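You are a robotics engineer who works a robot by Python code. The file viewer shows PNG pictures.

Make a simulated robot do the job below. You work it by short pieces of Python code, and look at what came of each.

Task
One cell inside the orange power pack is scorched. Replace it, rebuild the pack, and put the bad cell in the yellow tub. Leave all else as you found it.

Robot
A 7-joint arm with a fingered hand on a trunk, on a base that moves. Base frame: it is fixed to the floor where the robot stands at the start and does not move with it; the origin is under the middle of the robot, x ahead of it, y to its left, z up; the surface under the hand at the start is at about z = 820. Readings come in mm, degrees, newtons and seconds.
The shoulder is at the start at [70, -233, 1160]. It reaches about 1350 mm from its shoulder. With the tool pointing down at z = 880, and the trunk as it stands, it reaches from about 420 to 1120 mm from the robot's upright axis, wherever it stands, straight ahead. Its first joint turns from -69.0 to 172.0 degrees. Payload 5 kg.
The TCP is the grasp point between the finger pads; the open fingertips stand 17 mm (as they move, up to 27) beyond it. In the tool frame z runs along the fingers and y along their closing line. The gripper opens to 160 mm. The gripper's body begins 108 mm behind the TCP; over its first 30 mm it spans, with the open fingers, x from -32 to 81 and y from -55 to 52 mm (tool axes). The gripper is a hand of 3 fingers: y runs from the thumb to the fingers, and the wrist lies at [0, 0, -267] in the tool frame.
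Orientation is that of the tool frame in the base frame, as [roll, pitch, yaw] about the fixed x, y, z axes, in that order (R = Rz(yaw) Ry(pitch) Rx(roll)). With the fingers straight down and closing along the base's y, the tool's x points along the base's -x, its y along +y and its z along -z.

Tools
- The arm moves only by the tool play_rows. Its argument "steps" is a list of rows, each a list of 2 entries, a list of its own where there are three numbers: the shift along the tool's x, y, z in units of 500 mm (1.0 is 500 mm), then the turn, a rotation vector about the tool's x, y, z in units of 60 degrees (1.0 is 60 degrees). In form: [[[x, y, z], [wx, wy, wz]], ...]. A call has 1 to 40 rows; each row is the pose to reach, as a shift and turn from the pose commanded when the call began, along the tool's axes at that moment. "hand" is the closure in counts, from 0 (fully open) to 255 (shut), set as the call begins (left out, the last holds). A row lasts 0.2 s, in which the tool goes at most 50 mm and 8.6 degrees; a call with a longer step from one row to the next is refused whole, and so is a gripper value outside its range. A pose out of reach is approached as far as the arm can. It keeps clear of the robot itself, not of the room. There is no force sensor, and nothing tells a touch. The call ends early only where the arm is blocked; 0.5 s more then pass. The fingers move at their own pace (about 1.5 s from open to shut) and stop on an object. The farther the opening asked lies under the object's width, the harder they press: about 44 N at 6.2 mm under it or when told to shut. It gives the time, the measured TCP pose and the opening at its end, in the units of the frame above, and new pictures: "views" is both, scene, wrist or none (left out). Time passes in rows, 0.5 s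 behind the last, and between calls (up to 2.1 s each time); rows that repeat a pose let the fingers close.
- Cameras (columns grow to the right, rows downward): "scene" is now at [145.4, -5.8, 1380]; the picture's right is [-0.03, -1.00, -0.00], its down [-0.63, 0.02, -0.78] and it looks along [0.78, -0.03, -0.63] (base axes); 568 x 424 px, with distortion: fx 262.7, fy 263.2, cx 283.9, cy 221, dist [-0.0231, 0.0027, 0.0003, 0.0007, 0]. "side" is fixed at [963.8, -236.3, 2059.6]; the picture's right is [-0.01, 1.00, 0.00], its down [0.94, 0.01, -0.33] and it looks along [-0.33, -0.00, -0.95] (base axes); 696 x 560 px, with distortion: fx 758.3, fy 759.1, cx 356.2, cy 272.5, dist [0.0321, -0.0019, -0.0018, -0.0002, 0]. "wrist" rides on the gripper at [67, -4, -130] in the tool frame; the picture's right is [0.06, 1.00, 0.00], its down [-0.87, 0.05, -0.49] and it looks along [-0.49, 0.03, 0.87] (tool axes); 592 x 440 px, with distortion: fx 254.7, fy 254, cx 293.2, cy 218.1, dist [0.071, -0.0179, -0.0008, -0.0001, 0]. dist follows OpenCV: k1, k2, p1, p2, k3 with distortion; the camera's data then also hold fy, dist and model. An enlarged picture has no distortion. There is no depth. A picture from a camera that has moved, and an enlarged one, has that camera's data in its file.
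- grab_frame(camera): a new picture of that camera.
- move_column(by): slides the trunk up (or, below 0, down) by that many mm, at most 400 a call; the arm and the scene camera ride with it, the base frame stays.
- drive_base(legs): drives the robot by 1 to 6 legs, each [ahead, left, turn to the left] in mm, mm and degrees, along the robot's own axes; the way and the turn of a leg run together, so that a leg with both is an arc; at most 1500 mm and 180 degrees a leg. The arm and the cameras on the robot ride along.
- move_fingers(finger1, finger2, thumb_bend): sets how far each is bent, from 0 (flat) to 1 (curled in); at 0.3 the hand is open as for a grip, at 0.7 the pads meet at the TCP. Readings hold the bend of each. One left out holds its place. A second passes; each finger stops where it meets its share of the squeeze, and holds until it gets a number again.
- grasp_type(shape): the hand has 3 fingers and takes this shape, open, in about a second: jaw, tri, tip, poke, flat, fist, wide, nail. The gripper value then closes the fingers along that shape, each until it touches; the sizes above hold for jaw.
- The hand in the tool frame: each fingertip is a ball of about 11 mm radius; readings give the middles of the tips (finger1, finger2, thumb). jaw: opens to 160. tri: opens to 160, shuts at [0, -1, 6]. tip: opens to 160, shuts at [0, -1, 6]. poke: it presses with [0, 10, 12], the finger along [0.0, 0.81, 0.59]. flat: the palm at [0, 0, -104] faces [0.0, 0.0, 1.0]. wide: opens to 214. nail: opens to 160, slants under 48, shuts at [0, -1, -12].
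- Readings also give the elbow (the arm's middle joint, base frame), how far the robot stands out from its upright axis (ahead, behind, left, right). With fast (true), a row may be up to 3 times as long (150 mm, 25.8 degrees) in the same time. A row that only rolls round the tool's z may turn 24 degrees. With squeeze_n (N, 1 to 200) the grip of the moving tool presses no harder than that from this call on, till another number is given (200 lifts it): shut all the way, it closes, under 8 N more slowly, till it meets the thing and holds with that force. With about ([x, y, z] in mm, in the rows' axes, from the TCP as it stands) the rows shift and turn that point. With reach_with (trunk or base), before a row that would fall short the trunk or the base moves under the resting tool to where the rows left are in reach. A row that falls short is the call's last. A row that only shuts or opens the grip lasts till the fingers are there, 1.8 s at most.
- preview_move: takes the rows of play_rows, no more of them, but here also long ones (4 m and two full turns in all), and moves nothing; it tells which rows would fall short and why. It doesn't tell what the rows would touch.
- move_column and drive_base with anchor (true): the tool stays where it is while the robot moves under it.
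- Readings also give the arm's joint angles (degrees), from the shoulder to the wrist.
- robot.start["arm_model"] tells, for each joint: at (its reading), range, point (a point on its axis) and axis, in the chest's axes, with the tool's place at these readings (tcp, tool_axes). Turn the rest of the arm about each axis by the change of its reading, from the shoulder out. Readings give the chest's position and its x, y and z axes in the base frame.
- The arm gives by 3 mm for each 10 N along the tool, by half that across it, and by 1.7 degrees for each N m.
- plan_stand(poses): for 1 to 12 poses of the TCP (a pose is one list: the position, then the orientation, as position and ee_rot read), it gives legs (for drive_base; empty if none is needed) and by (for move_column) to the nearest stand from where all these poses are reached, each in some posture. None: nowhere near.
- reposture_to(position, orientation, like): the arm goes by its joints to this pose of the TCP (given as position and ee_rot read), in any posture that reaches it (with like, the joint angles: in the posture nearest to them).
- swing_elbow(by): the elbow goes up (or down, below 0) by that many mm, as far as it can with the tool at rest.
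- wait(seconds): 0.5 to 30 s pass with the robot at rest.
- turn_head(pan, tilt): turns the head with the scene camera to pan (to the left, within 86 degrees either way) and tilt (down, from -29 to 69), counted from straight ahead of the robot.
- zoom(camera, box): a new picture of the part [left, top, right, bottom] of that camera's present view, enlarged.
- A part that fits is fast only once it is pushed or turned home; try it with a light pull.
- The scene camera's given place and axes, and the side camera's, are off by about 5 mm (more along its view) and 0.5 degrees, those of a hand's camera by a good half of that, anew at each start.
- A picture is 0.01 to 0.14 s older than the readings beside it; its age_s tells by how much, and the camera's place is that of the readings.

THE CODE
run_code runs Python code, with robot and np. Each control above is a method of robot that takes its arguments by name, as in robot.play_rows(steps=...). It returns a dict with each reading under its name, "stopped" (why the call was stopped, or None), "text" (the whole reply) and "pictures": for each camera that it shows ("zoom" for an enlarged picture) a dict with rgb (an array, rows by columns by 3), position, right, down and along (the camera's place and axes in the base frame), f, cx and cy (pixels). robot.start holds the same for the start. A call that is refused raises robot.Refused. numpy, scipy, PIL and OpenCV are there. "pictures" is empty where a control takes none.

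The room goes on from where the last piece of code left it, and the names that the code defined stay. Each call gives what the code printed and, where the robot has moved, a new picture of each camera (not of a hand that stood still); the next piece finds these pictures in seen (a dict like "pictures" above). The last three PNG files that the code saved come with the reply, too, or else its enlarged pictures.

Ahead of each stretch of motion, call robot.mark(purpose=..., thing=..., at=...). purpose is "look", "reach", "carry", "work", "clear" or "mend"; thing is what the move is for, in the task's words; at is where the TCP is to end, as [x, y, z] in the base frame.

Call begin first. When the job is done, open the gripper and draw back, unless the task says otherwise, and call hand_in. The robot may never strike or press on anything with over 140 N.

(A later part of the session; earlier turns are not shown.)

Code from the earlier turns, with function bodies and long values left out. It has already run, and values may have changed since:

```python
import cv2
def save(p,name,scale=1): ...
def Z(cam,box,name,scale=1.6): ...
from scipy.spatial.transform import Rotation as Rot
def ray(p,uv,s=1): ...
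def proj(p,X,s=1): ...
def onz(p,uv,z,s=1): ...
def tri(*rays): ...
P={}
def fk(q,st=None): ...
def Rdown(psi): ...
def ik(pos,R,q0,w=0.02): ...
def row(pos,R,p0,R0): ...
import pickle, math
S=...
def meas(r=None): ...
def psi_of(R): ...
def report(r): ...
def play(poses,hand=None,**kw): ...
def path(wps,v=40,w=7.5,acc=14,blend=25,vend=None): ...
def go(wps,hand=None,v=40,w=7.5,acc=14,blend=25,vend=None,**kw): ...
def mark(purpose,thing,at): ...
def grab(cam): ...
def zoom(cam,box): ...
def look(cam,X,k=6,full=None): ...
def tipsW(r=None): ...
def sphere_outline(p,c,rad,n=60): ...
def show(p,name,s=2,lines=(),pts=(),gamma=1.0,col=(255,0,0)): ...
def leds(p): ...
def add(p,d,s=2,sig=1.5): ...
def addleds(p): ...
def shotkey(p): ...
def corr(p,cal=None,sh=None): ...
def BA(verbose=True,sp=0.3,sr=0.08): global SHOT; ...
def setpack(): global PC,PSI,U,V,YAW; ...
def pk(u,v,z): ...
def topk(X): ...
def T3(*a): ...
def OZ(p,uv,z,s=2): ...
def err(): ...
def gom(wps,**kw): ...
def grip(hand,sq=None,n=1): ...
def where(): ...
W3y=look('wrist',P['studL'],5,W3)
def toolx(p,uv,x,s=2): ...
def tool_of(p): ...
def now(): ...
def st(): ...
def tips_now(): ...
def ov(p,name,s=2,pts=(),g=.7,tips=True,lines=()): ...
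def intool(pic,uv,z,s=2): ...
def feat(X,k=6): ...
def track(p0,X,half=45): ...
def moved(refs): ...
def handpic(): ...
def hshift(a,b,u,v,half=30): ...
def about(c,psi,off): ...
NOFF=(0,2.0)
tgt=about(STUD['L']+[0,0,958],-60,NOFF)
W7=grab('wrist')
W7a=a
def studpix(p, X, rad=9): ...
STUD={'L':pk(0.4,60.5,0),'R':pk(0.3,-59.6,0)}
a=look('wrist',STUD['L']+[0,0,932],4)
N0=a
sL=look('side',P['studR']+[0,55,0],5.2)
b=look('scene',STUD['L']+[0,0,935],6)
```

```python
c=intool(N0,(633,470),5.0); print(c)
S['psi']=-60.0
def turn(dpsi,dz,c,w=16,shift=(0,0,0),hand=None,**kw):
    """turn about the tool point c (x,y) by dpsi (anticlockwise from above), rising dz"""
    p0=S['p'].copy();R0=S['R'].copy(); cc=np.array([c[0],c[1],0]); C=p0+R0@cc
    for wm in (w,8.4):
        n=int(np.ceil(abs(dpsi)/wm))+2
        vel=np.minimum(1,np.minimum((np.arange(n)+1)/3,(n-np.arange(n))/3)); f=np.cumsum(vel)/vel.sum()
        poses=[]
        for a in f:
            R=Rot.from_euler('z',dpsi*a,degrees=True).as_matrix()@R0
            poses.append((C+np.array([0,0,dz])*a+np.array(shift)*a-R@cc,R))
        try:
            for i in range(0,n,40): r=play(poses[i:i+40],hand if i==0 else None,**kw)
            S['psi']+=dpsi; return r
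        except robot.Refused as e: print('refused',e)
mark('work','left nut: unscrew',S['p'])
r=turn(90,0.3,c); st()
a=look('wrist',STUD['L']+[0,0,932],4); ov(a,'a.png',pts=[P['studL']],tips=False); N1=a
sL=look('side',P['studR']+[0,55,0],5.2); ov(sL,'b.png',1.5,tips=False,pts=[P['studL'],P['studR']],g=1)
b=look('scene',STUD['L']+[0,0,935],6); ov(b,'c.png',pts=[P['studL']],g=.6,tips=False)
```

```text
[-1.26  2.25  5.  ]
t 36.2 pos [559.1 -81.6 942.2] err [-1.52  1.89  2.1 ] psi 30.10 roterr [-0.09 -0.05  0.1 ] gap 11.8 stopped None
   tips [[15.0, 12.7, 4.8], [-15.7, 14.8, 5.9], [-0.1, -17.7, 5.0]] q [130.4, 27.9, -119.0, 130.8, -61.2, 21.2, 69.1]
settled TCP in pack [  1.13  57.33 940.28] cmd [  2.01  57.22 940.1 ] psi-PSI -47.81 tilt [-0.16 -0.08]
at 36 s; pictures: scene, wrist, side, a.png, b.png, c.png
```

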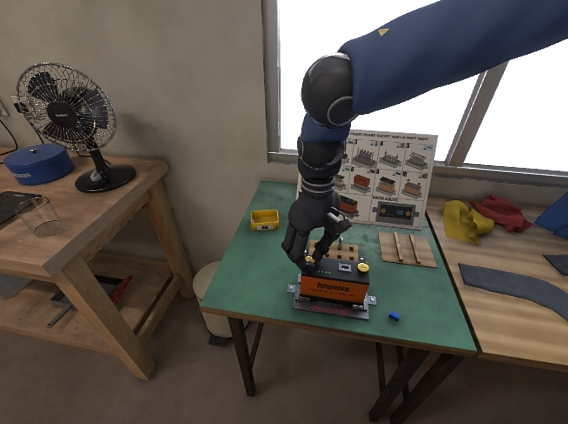

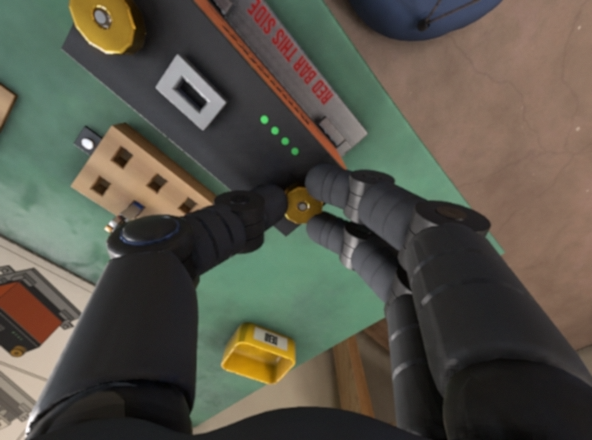

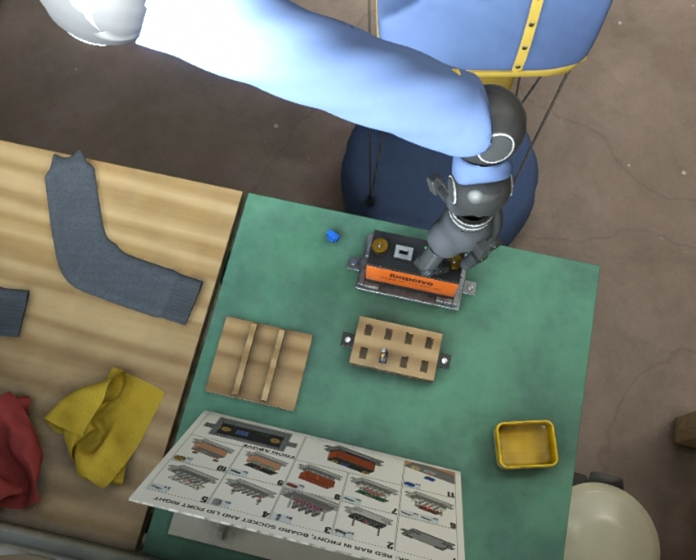

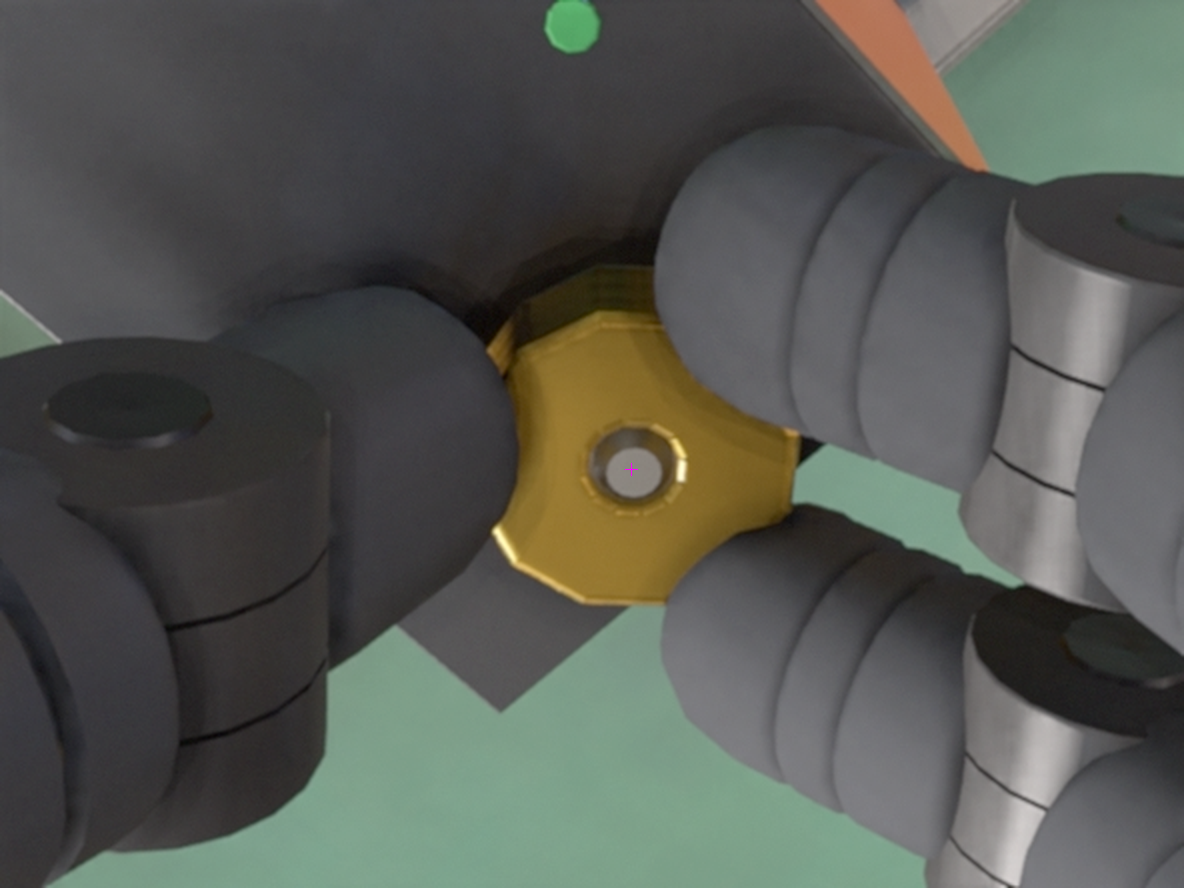

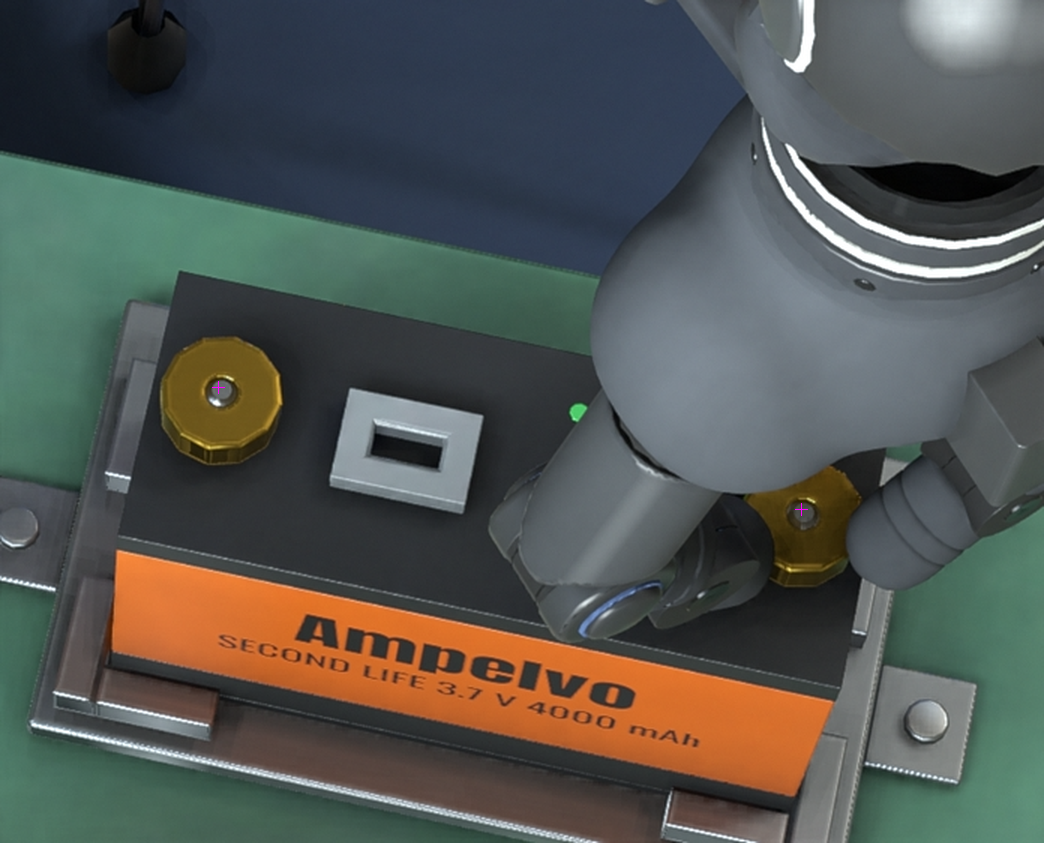

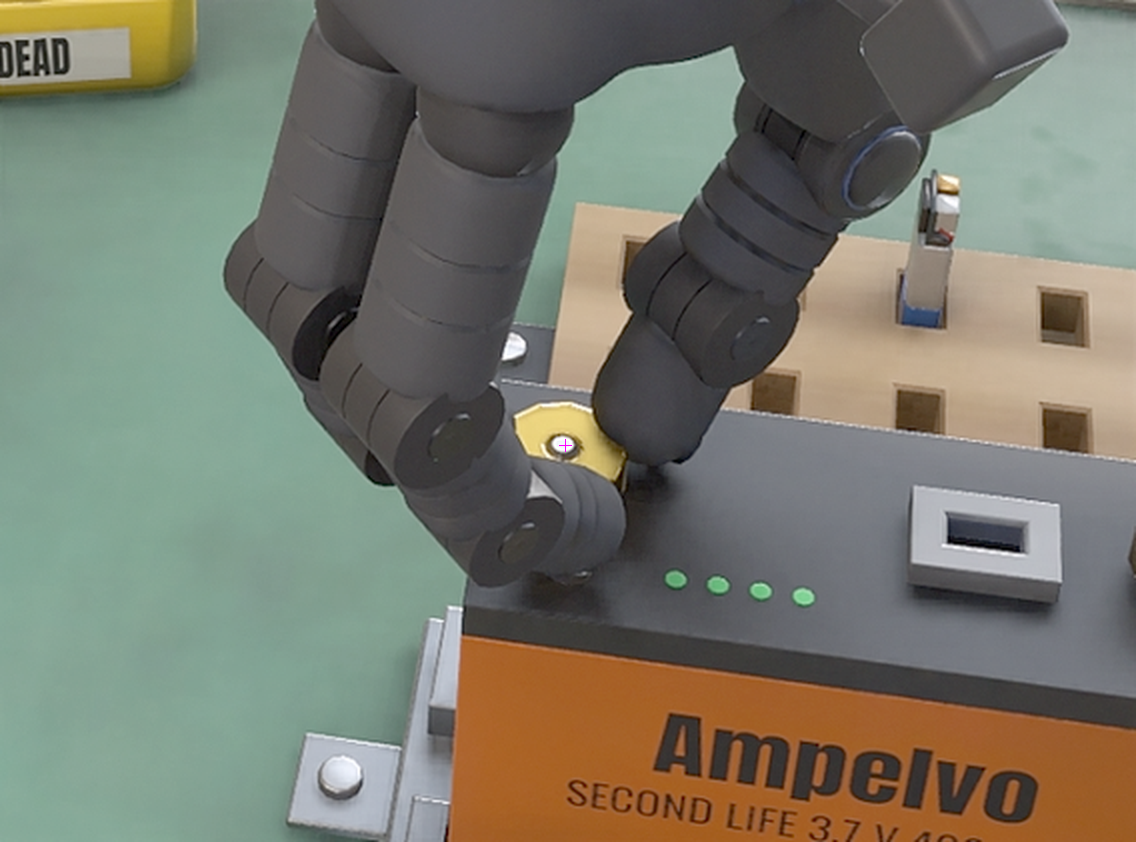

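```python
c=intool(N1,(634,472),5.0); print(c)
r=turn(220,-0.3,c,w=20); st()
a=look('wrist',STUD['L']+[0,0,932],4); ov(a,'a.png',pts=[P['studL']],tips=False); N2=a
sL=look('side',P['studR']+[0,55,0],5.2); ov(sL,'b.png',1.5,tips=False,pts=[P['studL'],P['studR']],g=1)
b=look('scene',STUD['L']+[0,0,935],6); ov(b,'c.png',pts=[P['studL']],g=.6,tips=False)
```

```text
[-1.37  3.01  5.  ]
t 39.3 pos [557.3 -77.3 942.9] err [-0.64  0.57  3.1 ] psi -109.70 roterr [ 0.09 -0.03  0.3 ] gap 11.7 stopped None
   tips [[14.8, 13.8, 4.4], [-14.8, 17.1, 6.1], [0.1, -17.1, 4.8]] q [137.5, 23.4, -128.3, 131.2, -50.4, 22.3, -149.3]
settled TCP in pack [ -2.42  63.49 941.36] cmd [ -1.79  62.15 939.8 ] psi-PSI -187.56 tilt [0.4  0.02]
at 39 s; pictures: scene, wrist, side, a.png, b.png, c.png
```

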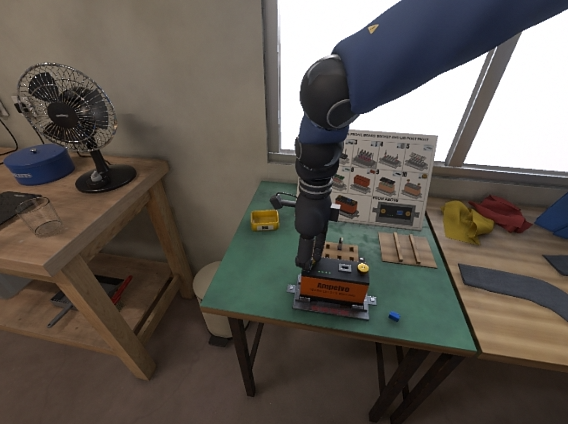

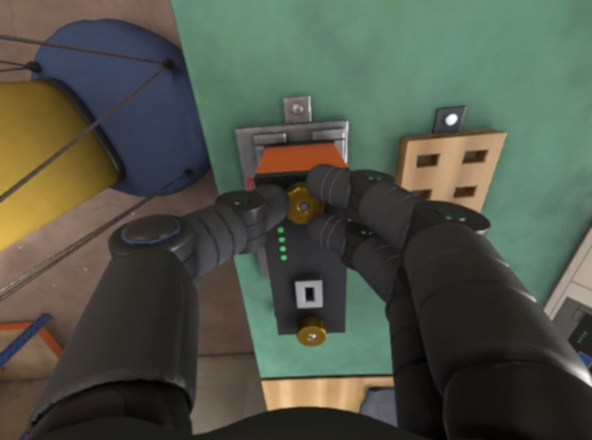

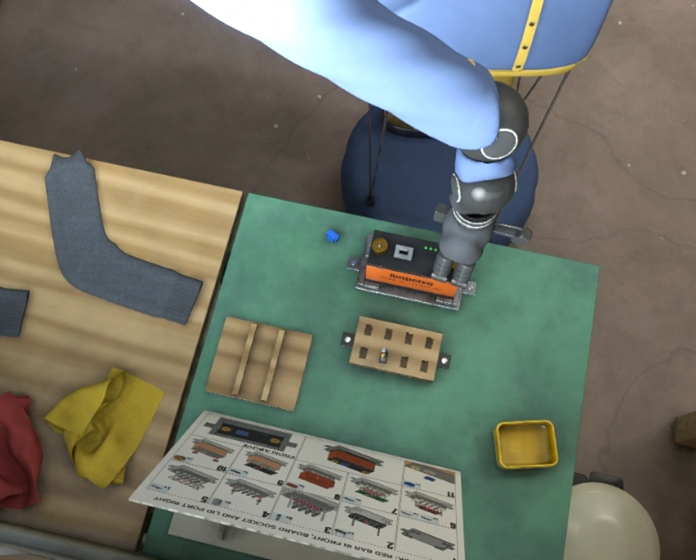

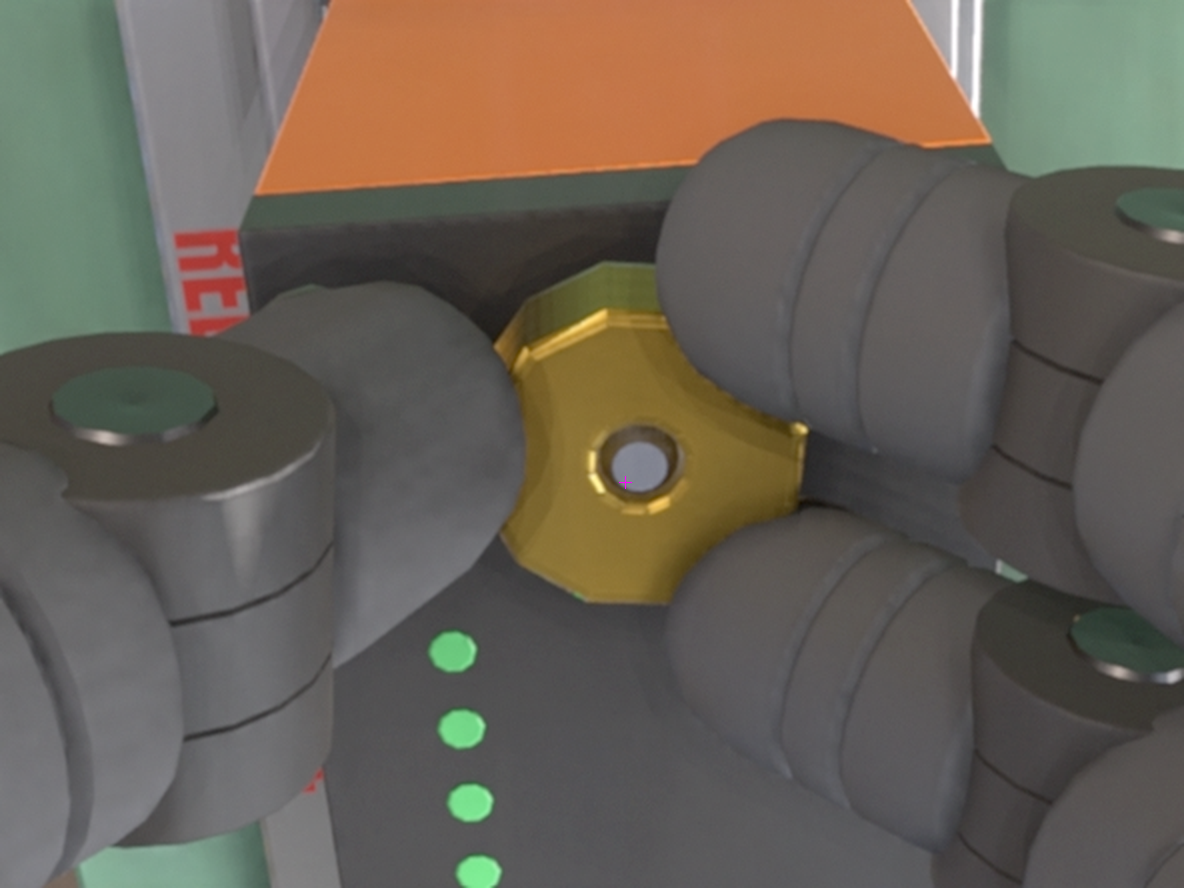

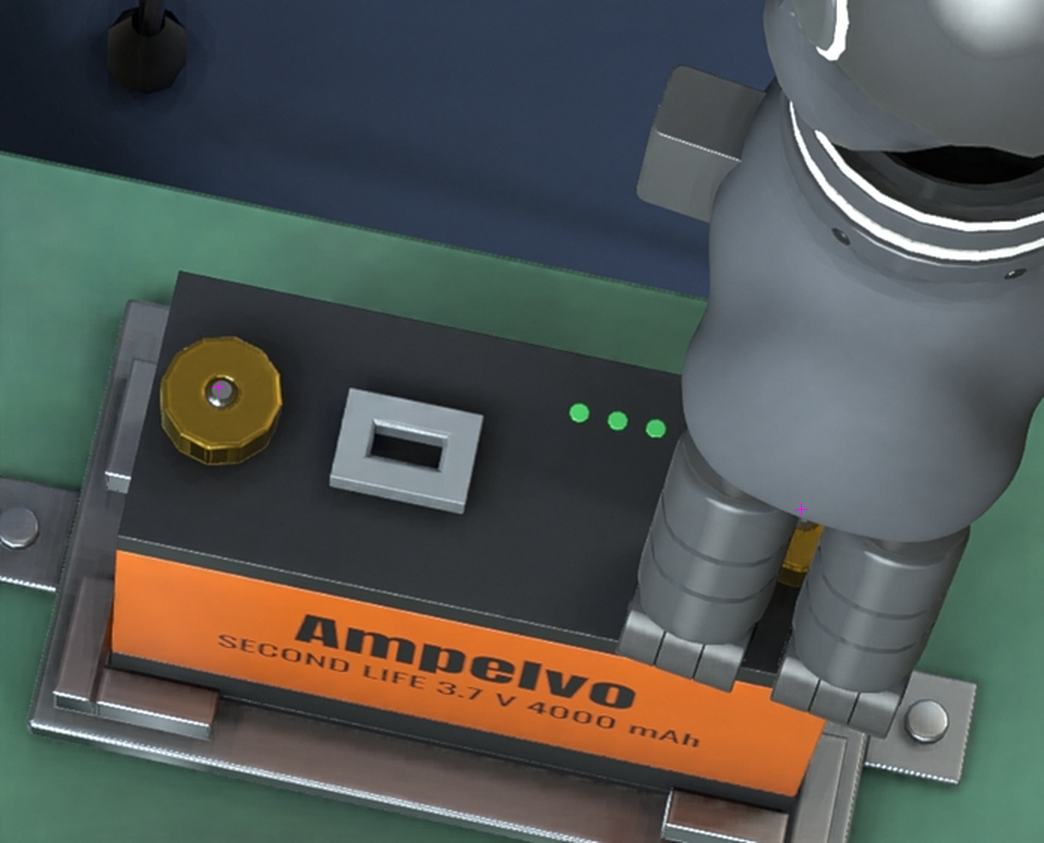

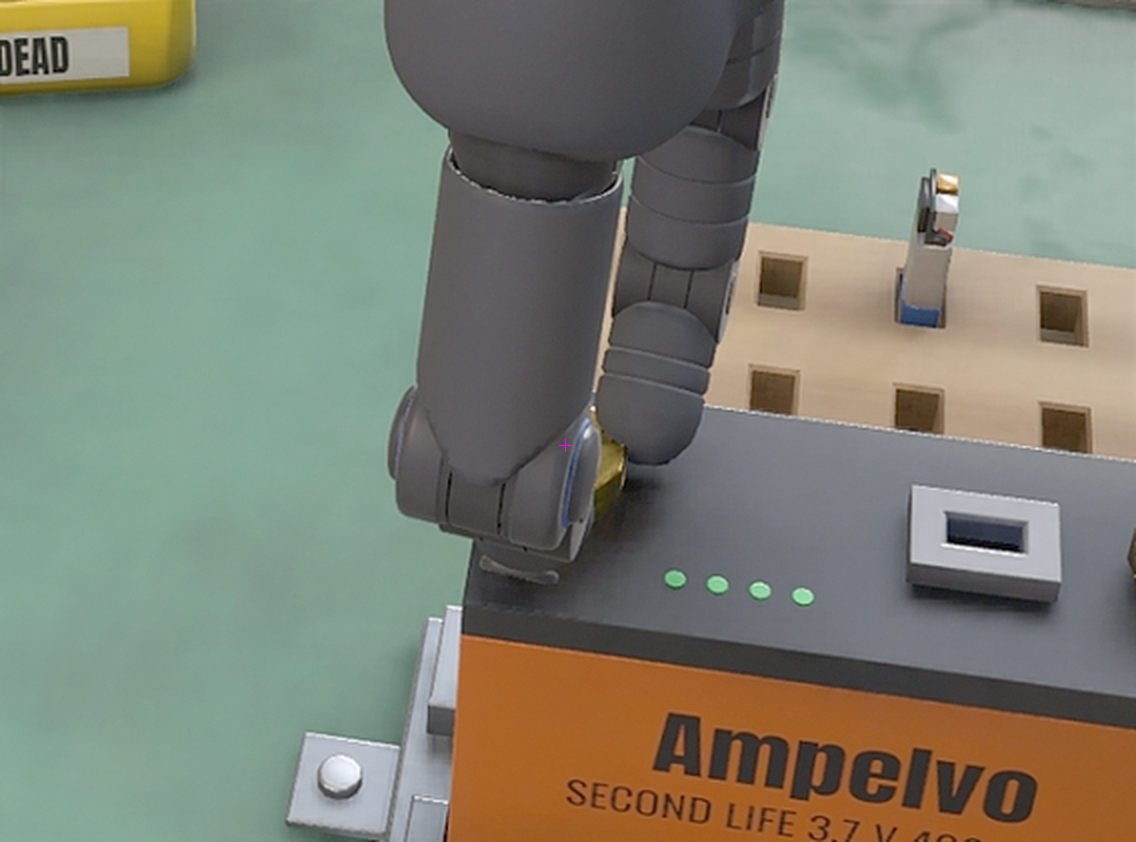

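```python
def turn(dpsi,dz,c,w=16,shift=(0,0,0),hand=None,pre=0,dzp=None,**kw):
    p0=S['p'].copy();R0=S['R'].copy(); cc=np.array([c[0],c[1],0]); C=p0+R0@cc
    n=int(np.ceil(abs(dpsi)/w))+2
    vel=np.minimum(1,np.minimum((np.arange(n)+1)/3,(n-np.arange(n))/3)); f=np.cumsum(vel)/vel.sum()
    poses=[(p0,R0)]*pre
    for a in f:
        R=Rot.from_euler('z',dpsi*a,degrees=True).as_matrix()@R0
        poses.append((C+np.array([0,0,dz*a+(dzp(a) if dzp else 0)])+np.array(shift)*a-R@cc,R))
    r=play(poses,hand,**kw); S['psi']+=dpsi; return r
NB=[254,168,352.7,241.3]
def nutpic(): return zoom('wrist',NB)
n0=nutpic(); show(n0,'a.png',2,gamma=.7)
cL=np.array([-1.0,2.8])
r=grip(204)
r=turn(-318,0.3,cL,w=23,dzp=lambda a:1.2*math.sin(math.pi*a)**.5); st()
n1=nutpic(); show(n1,'b.png',2,gamma=.7)
b=look('scene',STUD['L']+[0,0,935],6); ov(b,'c.png',pts=[P['studL']],g=.6,tips=False)
```

```text
t 40.4 pos [557.8 -76.5 941.4] err [-0.14  1.37  1.6 ] psi -110.00 roterr [ 0.32 -0.01  0.  ] gap 32.6 stopped None
   tips [[14.5, 28.3, 6.3], [-14.4, 27.4, 6.5], [0.5, -28.2, 4.7]] q [137.3, 23.3, -128.3, 131.2, -50.4, 22.1, -149.0]
t 44.5 pos [556.4 -78.1 941.1] err [-0.85  1.79  1.  ] psi -68.10 roterr [-0.02 -0.22 -0.1 ] gap 32.0 stopped None
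   tips [[14.8, 26.6, 5.9], [-14.8, 27.2, 6.9], [0.5, -28.2, 4.7]] q [127.4, 28.9, -115.0, 131.1, -64.8, 20.4, 167.7]
settled TCP in pack [ -4.26  61.54 940.49] cmd [ -2.03  60.04 940.1 ] psi-PSI -146.05 tilt [ 0.15 -0.1 ]
at 44 s; pictures: scene, wrist, side, a.png, b.png, c.png
```

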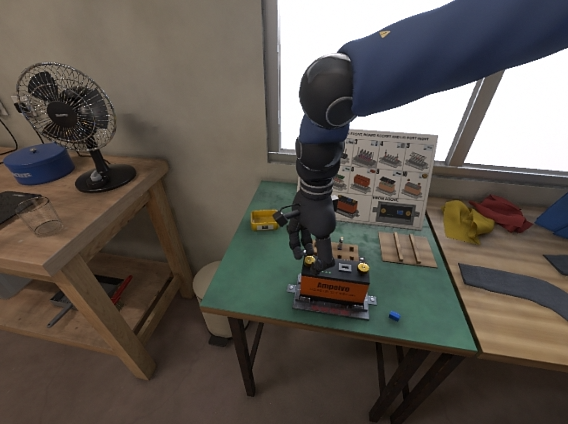

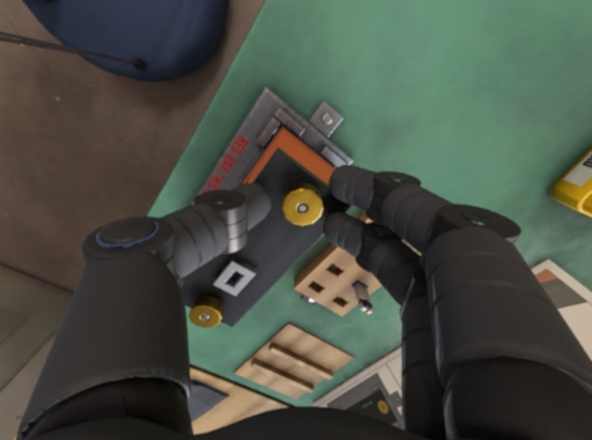

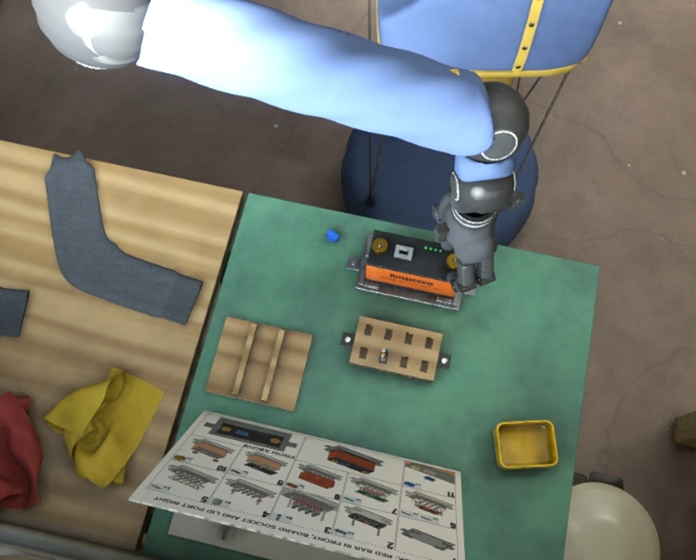

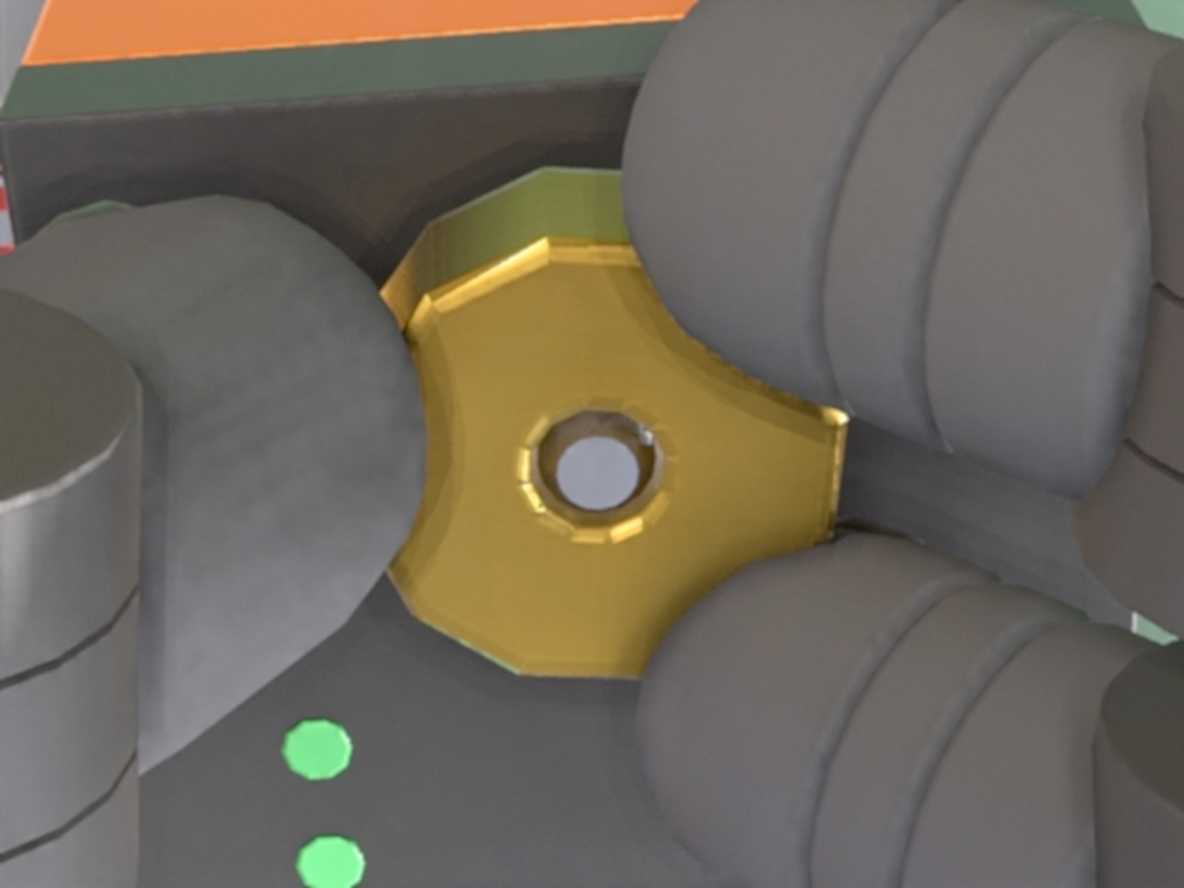

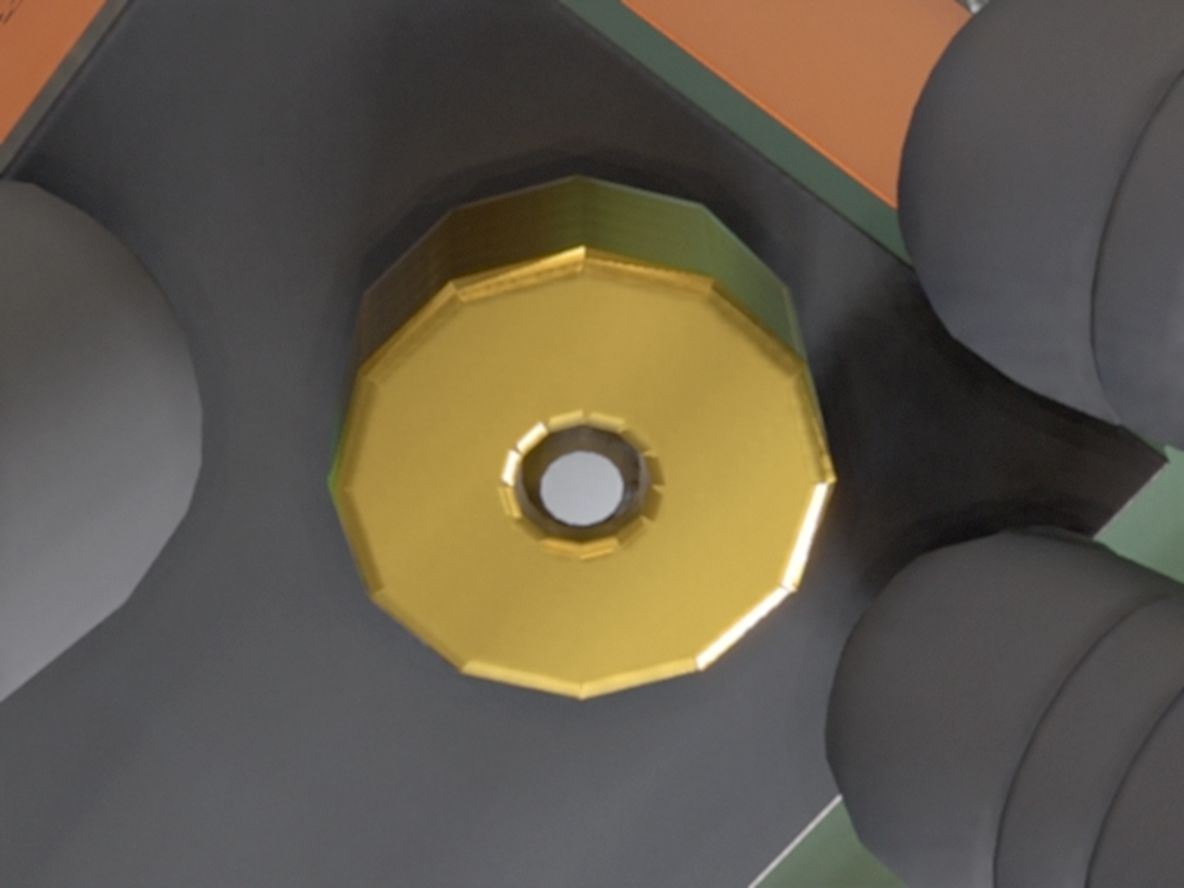

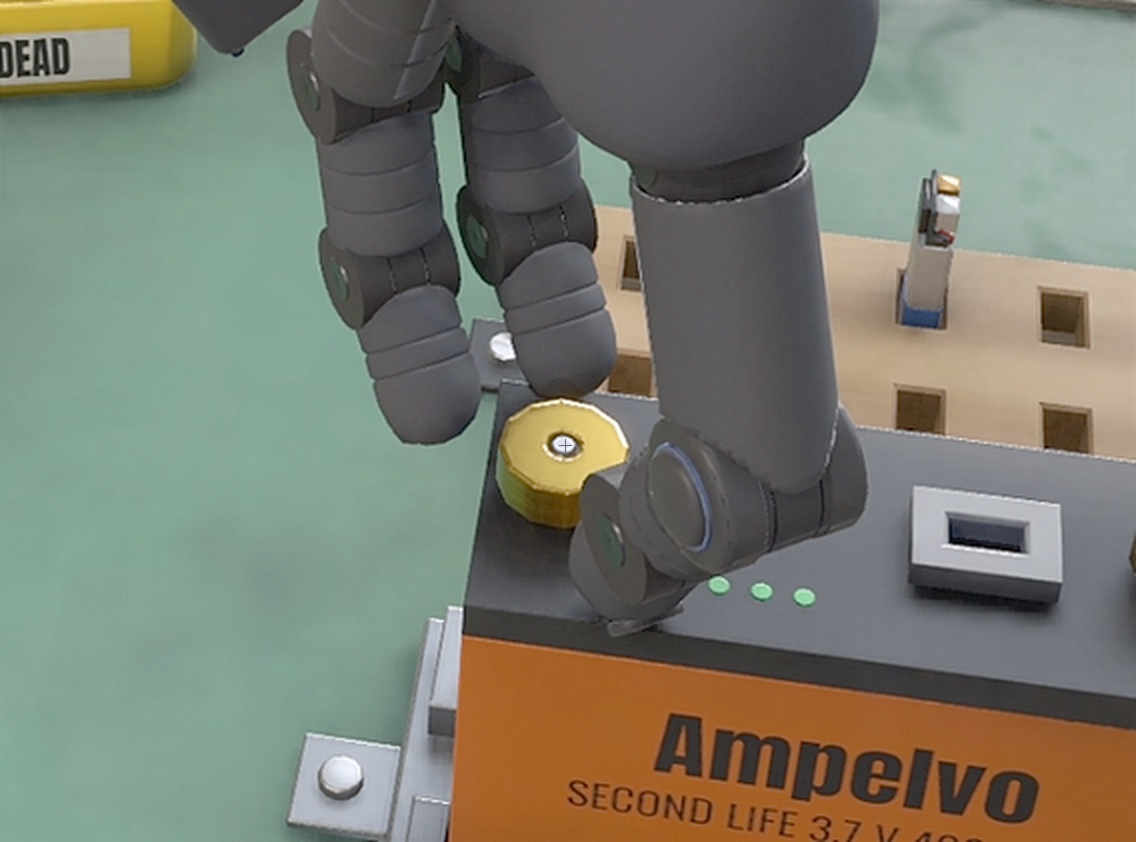

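```python
def tipfind(p,guess=None,R=45):
    a=p['rgb'].astype(float); m=((a[...,2]>0.8*a[...,0])&(a[...,2]>45)).astype(np.uint8)
    gold=((a[...,0]>a[...,2]*1.5+10)).astype(np.uint8)
    m=cv2.morphologyEx(m,cv2.MORPH_OPEN,np.ones((9,9),np.uint8))
    n,lab,stt,cen=cv2.connectedComponentsWithStats(m); best=None
    g=np.array(guess if guess is not None else (295,238))
    for i in range(1,n):
        if 300<stt[i,4]<4000 and np.linalg.norm(cen[i]-g)<R*2:
            if best is None or np.linalg.norm(cen[i]-g)<np.linalg.norm(cen[best]-g): best=i
    return None if best is None else cen[best]
print(tipfind(n0)*2,tipfind(n1)*2)
print(intool(N2,(639,467),5.7),intool(n1,tipfind(n1),4.8,1))
def Cw(c): return topk(S['p']+S['R']@np.array([c[0],c[1],0]))
print(Cw(intool(n1,tipfind(n1),4.8,1)))
```

```text
[596.8  472.18] [581.56 487.93]
[-1.8   3.74  5.7 ] [-2.23  3.04  4.8 ]
[  1.73  59.89 940.1 ]
at 44 s; pictures: none, as the robot has not moved
```

```python
CN=np.array([-0.6,2.6])
def centre(C,z,psi=None):
    R=S['R'] if psi is None else Rdown(psi)
    return pk(C[0],C[1],z)-R@np.array([CN[0],CN[1],0])
CL=np.array([1.5,59.7])
def stroke(C,z,dpsi,dz,sq=18,w=22):
    p=centre(C,z)
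    play([(p,S['R'])]*2,255,squeeze_n=sq)
    return turn(dpsi,dz,CN,w=w)
def rewind(dpsi,dz,hand=204,w=23.5):
    return turn(dpsi,dz,CN,w=w,hand=hand,pre=1)
r=stroke(CL,940.0,334,0.6); st()
n0=nutpic(); show(n0,'a.png',2,gamma=.7); print(tipfind(n0)*2)
r=rewind(-334,0); st()
n1=nutpic(); show(n1,'b.png',2,gamma=.7); print(tipfind(n1)*2)
b=look('scene',STUD['L']+[0,0,935],6); ov(b,'c.png',pts=[P['studL']],g=.6,tips=False)
```

```text
t 45.4 pos [556.2 -80.9 941.6] err [-1.81  0.48  1.6 ] psi -68.10 roterr [ 0.04 -0.09 -0.1 ] gap 12.4 stopped None
   tips [[14.6, 19.3, 7.2], [-15.1, 16.6, 6.5], [0.3, -20.3, 4.2]] q [127.4, 29.1, -115.0, 131.0, -64.9, 20.5, 167.3]
t 49.4 pos [557.5 -78.9 941.4] err [-0.59  1.28  0.8 ] psi -93.90 roterr [0.11 0.19 0.1 ] gap 14.6 stopped None
   tips [[13.9, 17.1, 6.4], [-15.0, 16.8, 6.4], [0.2, -18.8, 4.2]] q [138.0, 23.1, -128.9, 131.3, -49.9, 22.6, -165.1]
settled TCP in pack [ -3.26  61.38 941.43] cmd [ -1.16  59.93 940.6 ] psi-PSI -171.86 tilt [0.15 0.14]
[606.65 444.27]
t 54.5 pos [557.9 -82.2 940.7] err [-0.11 -0.82  0.1 ] psi -68.10 roterr [-0.19 -0.07 -0.1 ] gap 33.2 stopped None
   tips [[14.0, 25.5, 6.0], [-15.4, 27.0, 5.7], [0.1, -27.8, 4.9]] q [127.3, 29.1, -114.8, 130.8, -65.2, 20.7, 167.2]
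settled TCP in pack [ -2.09  60.24 941.29] cmd [ -0.99  58.74 940.6 ] psi-PSI -145.99 tilt [-0.01  0.04]
[582.31 442.05]
at 55 s; pictures: scene, wrist, side, a.png, b.png, c.png
```

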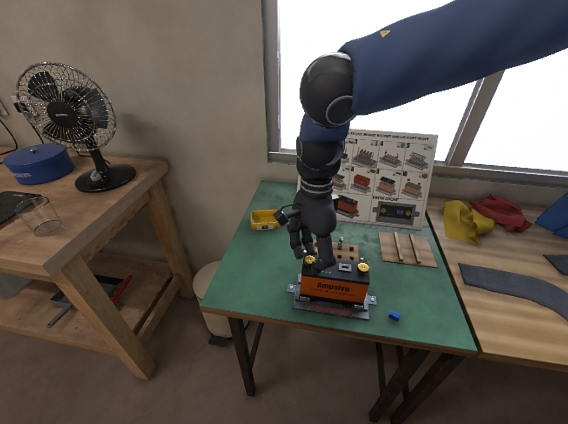

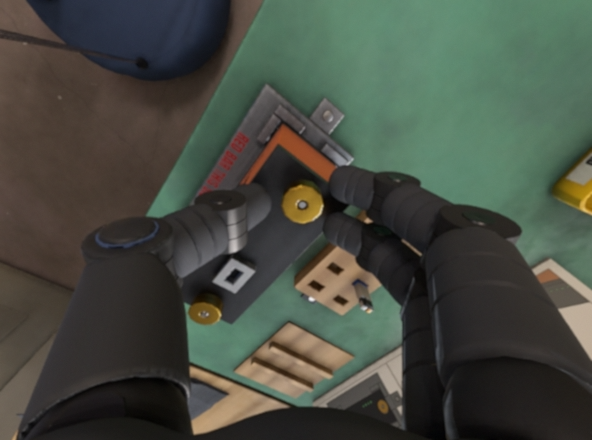

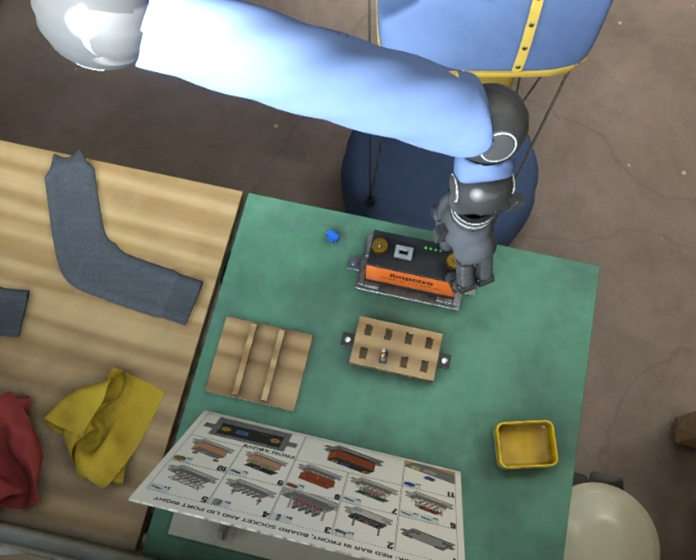

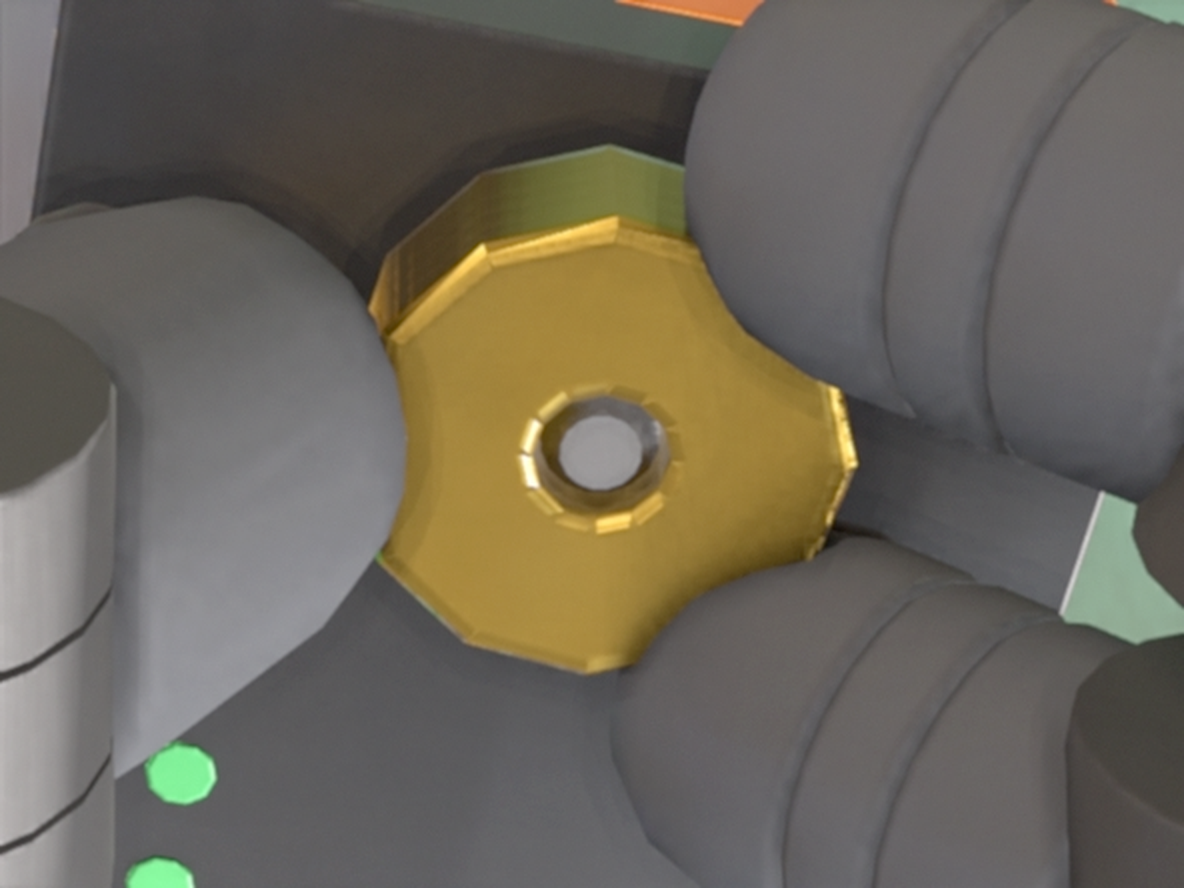

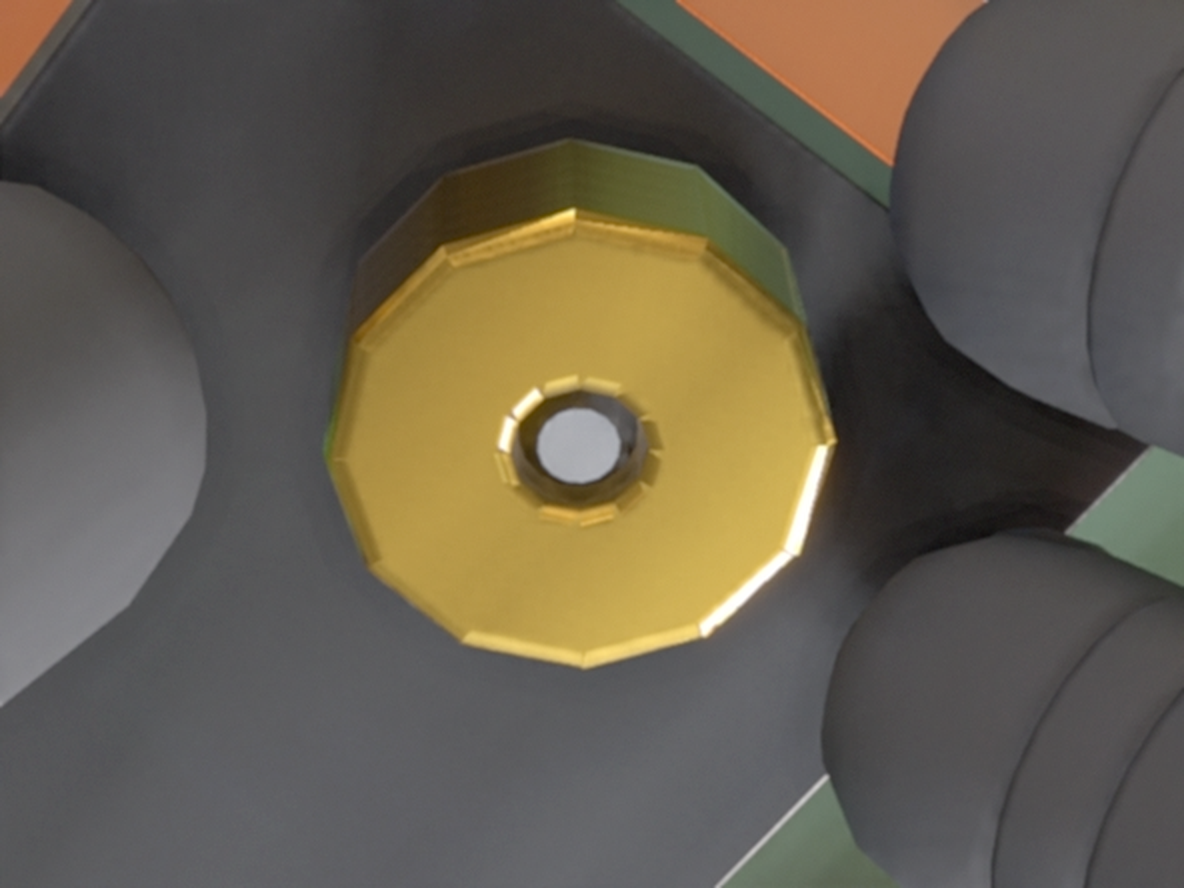

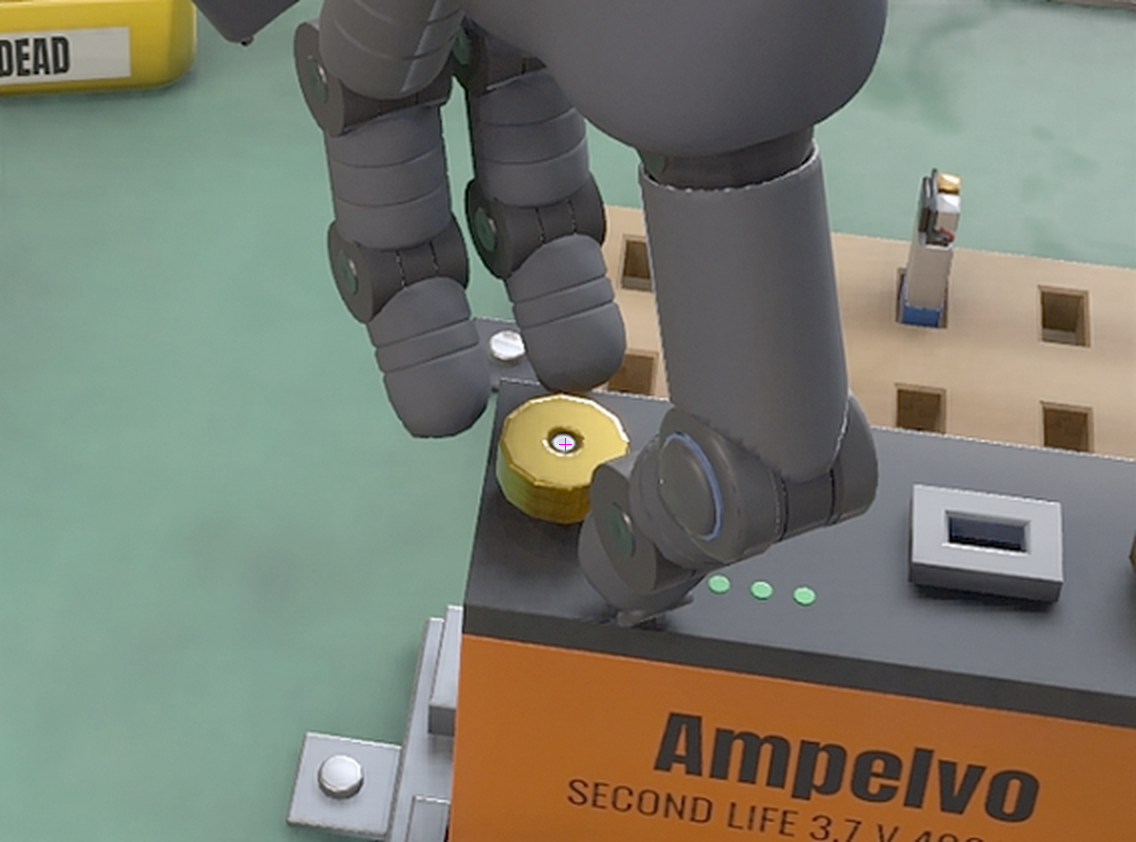

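```python
def stroke(C,z,dpsi,dz,sq=18,w=22,pull=0):
    p=centre(C,z)
    play([(p,S['R'])]*2,255,squeeze_n=sq)
    return turn(dpsi,dz,CN,w=w,dzp=lambda a:pull*a**8)
r=stroke(CL,940.3,334,0.9,pull=1.8); st()
n0=nutpic(); show(n0,'a.png',2,gamma=.7); print(tipfind(n0)*2)
sL=look('side',P['studR']+[0,55,0],5.2); ov(sL,'b.png',1.5,tips=False,pts=[P['studL'],P['studR']],g=1)
```

```text
t 56.0 pos [557.9 -78.7 940.3] err [-0.11  2.68  0.  ] psi -67.90 roterr [-0.09 -0.04  0.1 ] gap 15.4 stopped None
   tips [[15.2, 16.0, 6.2], [-15.0, 15.9, 5.4], [-0.5, -20.8, 4.1]] q [127.2, 29.0, -114.8, 130.8, -65.2, 20.6, 167.2]
t 60.1 pos [558.1 -79.2 941.8] err [ 0.01  0.98 -1.2 ] psi -94.20 roterr [ 0.09 -0.11 -0.2 ] gap 14.0 stopped None
   tips [[15.4, 13.3, 6.3], [-15.0, 15.9, 5.4], [-0.1, -19.4, 4.2]] q [138.1, 23.2, -129.0, 131.3, -49.8, 22.4, -164.8]
settled TCP in pack [ -2.02  61.86 941.47] cmd [ -1.16  59.93 943.  ] psi-PSI -172.21 tilt [ 0.29 -0.13]
[580.   465.91]
at 60 s; pictures: scene, wrist, side, a.png, b.png
```

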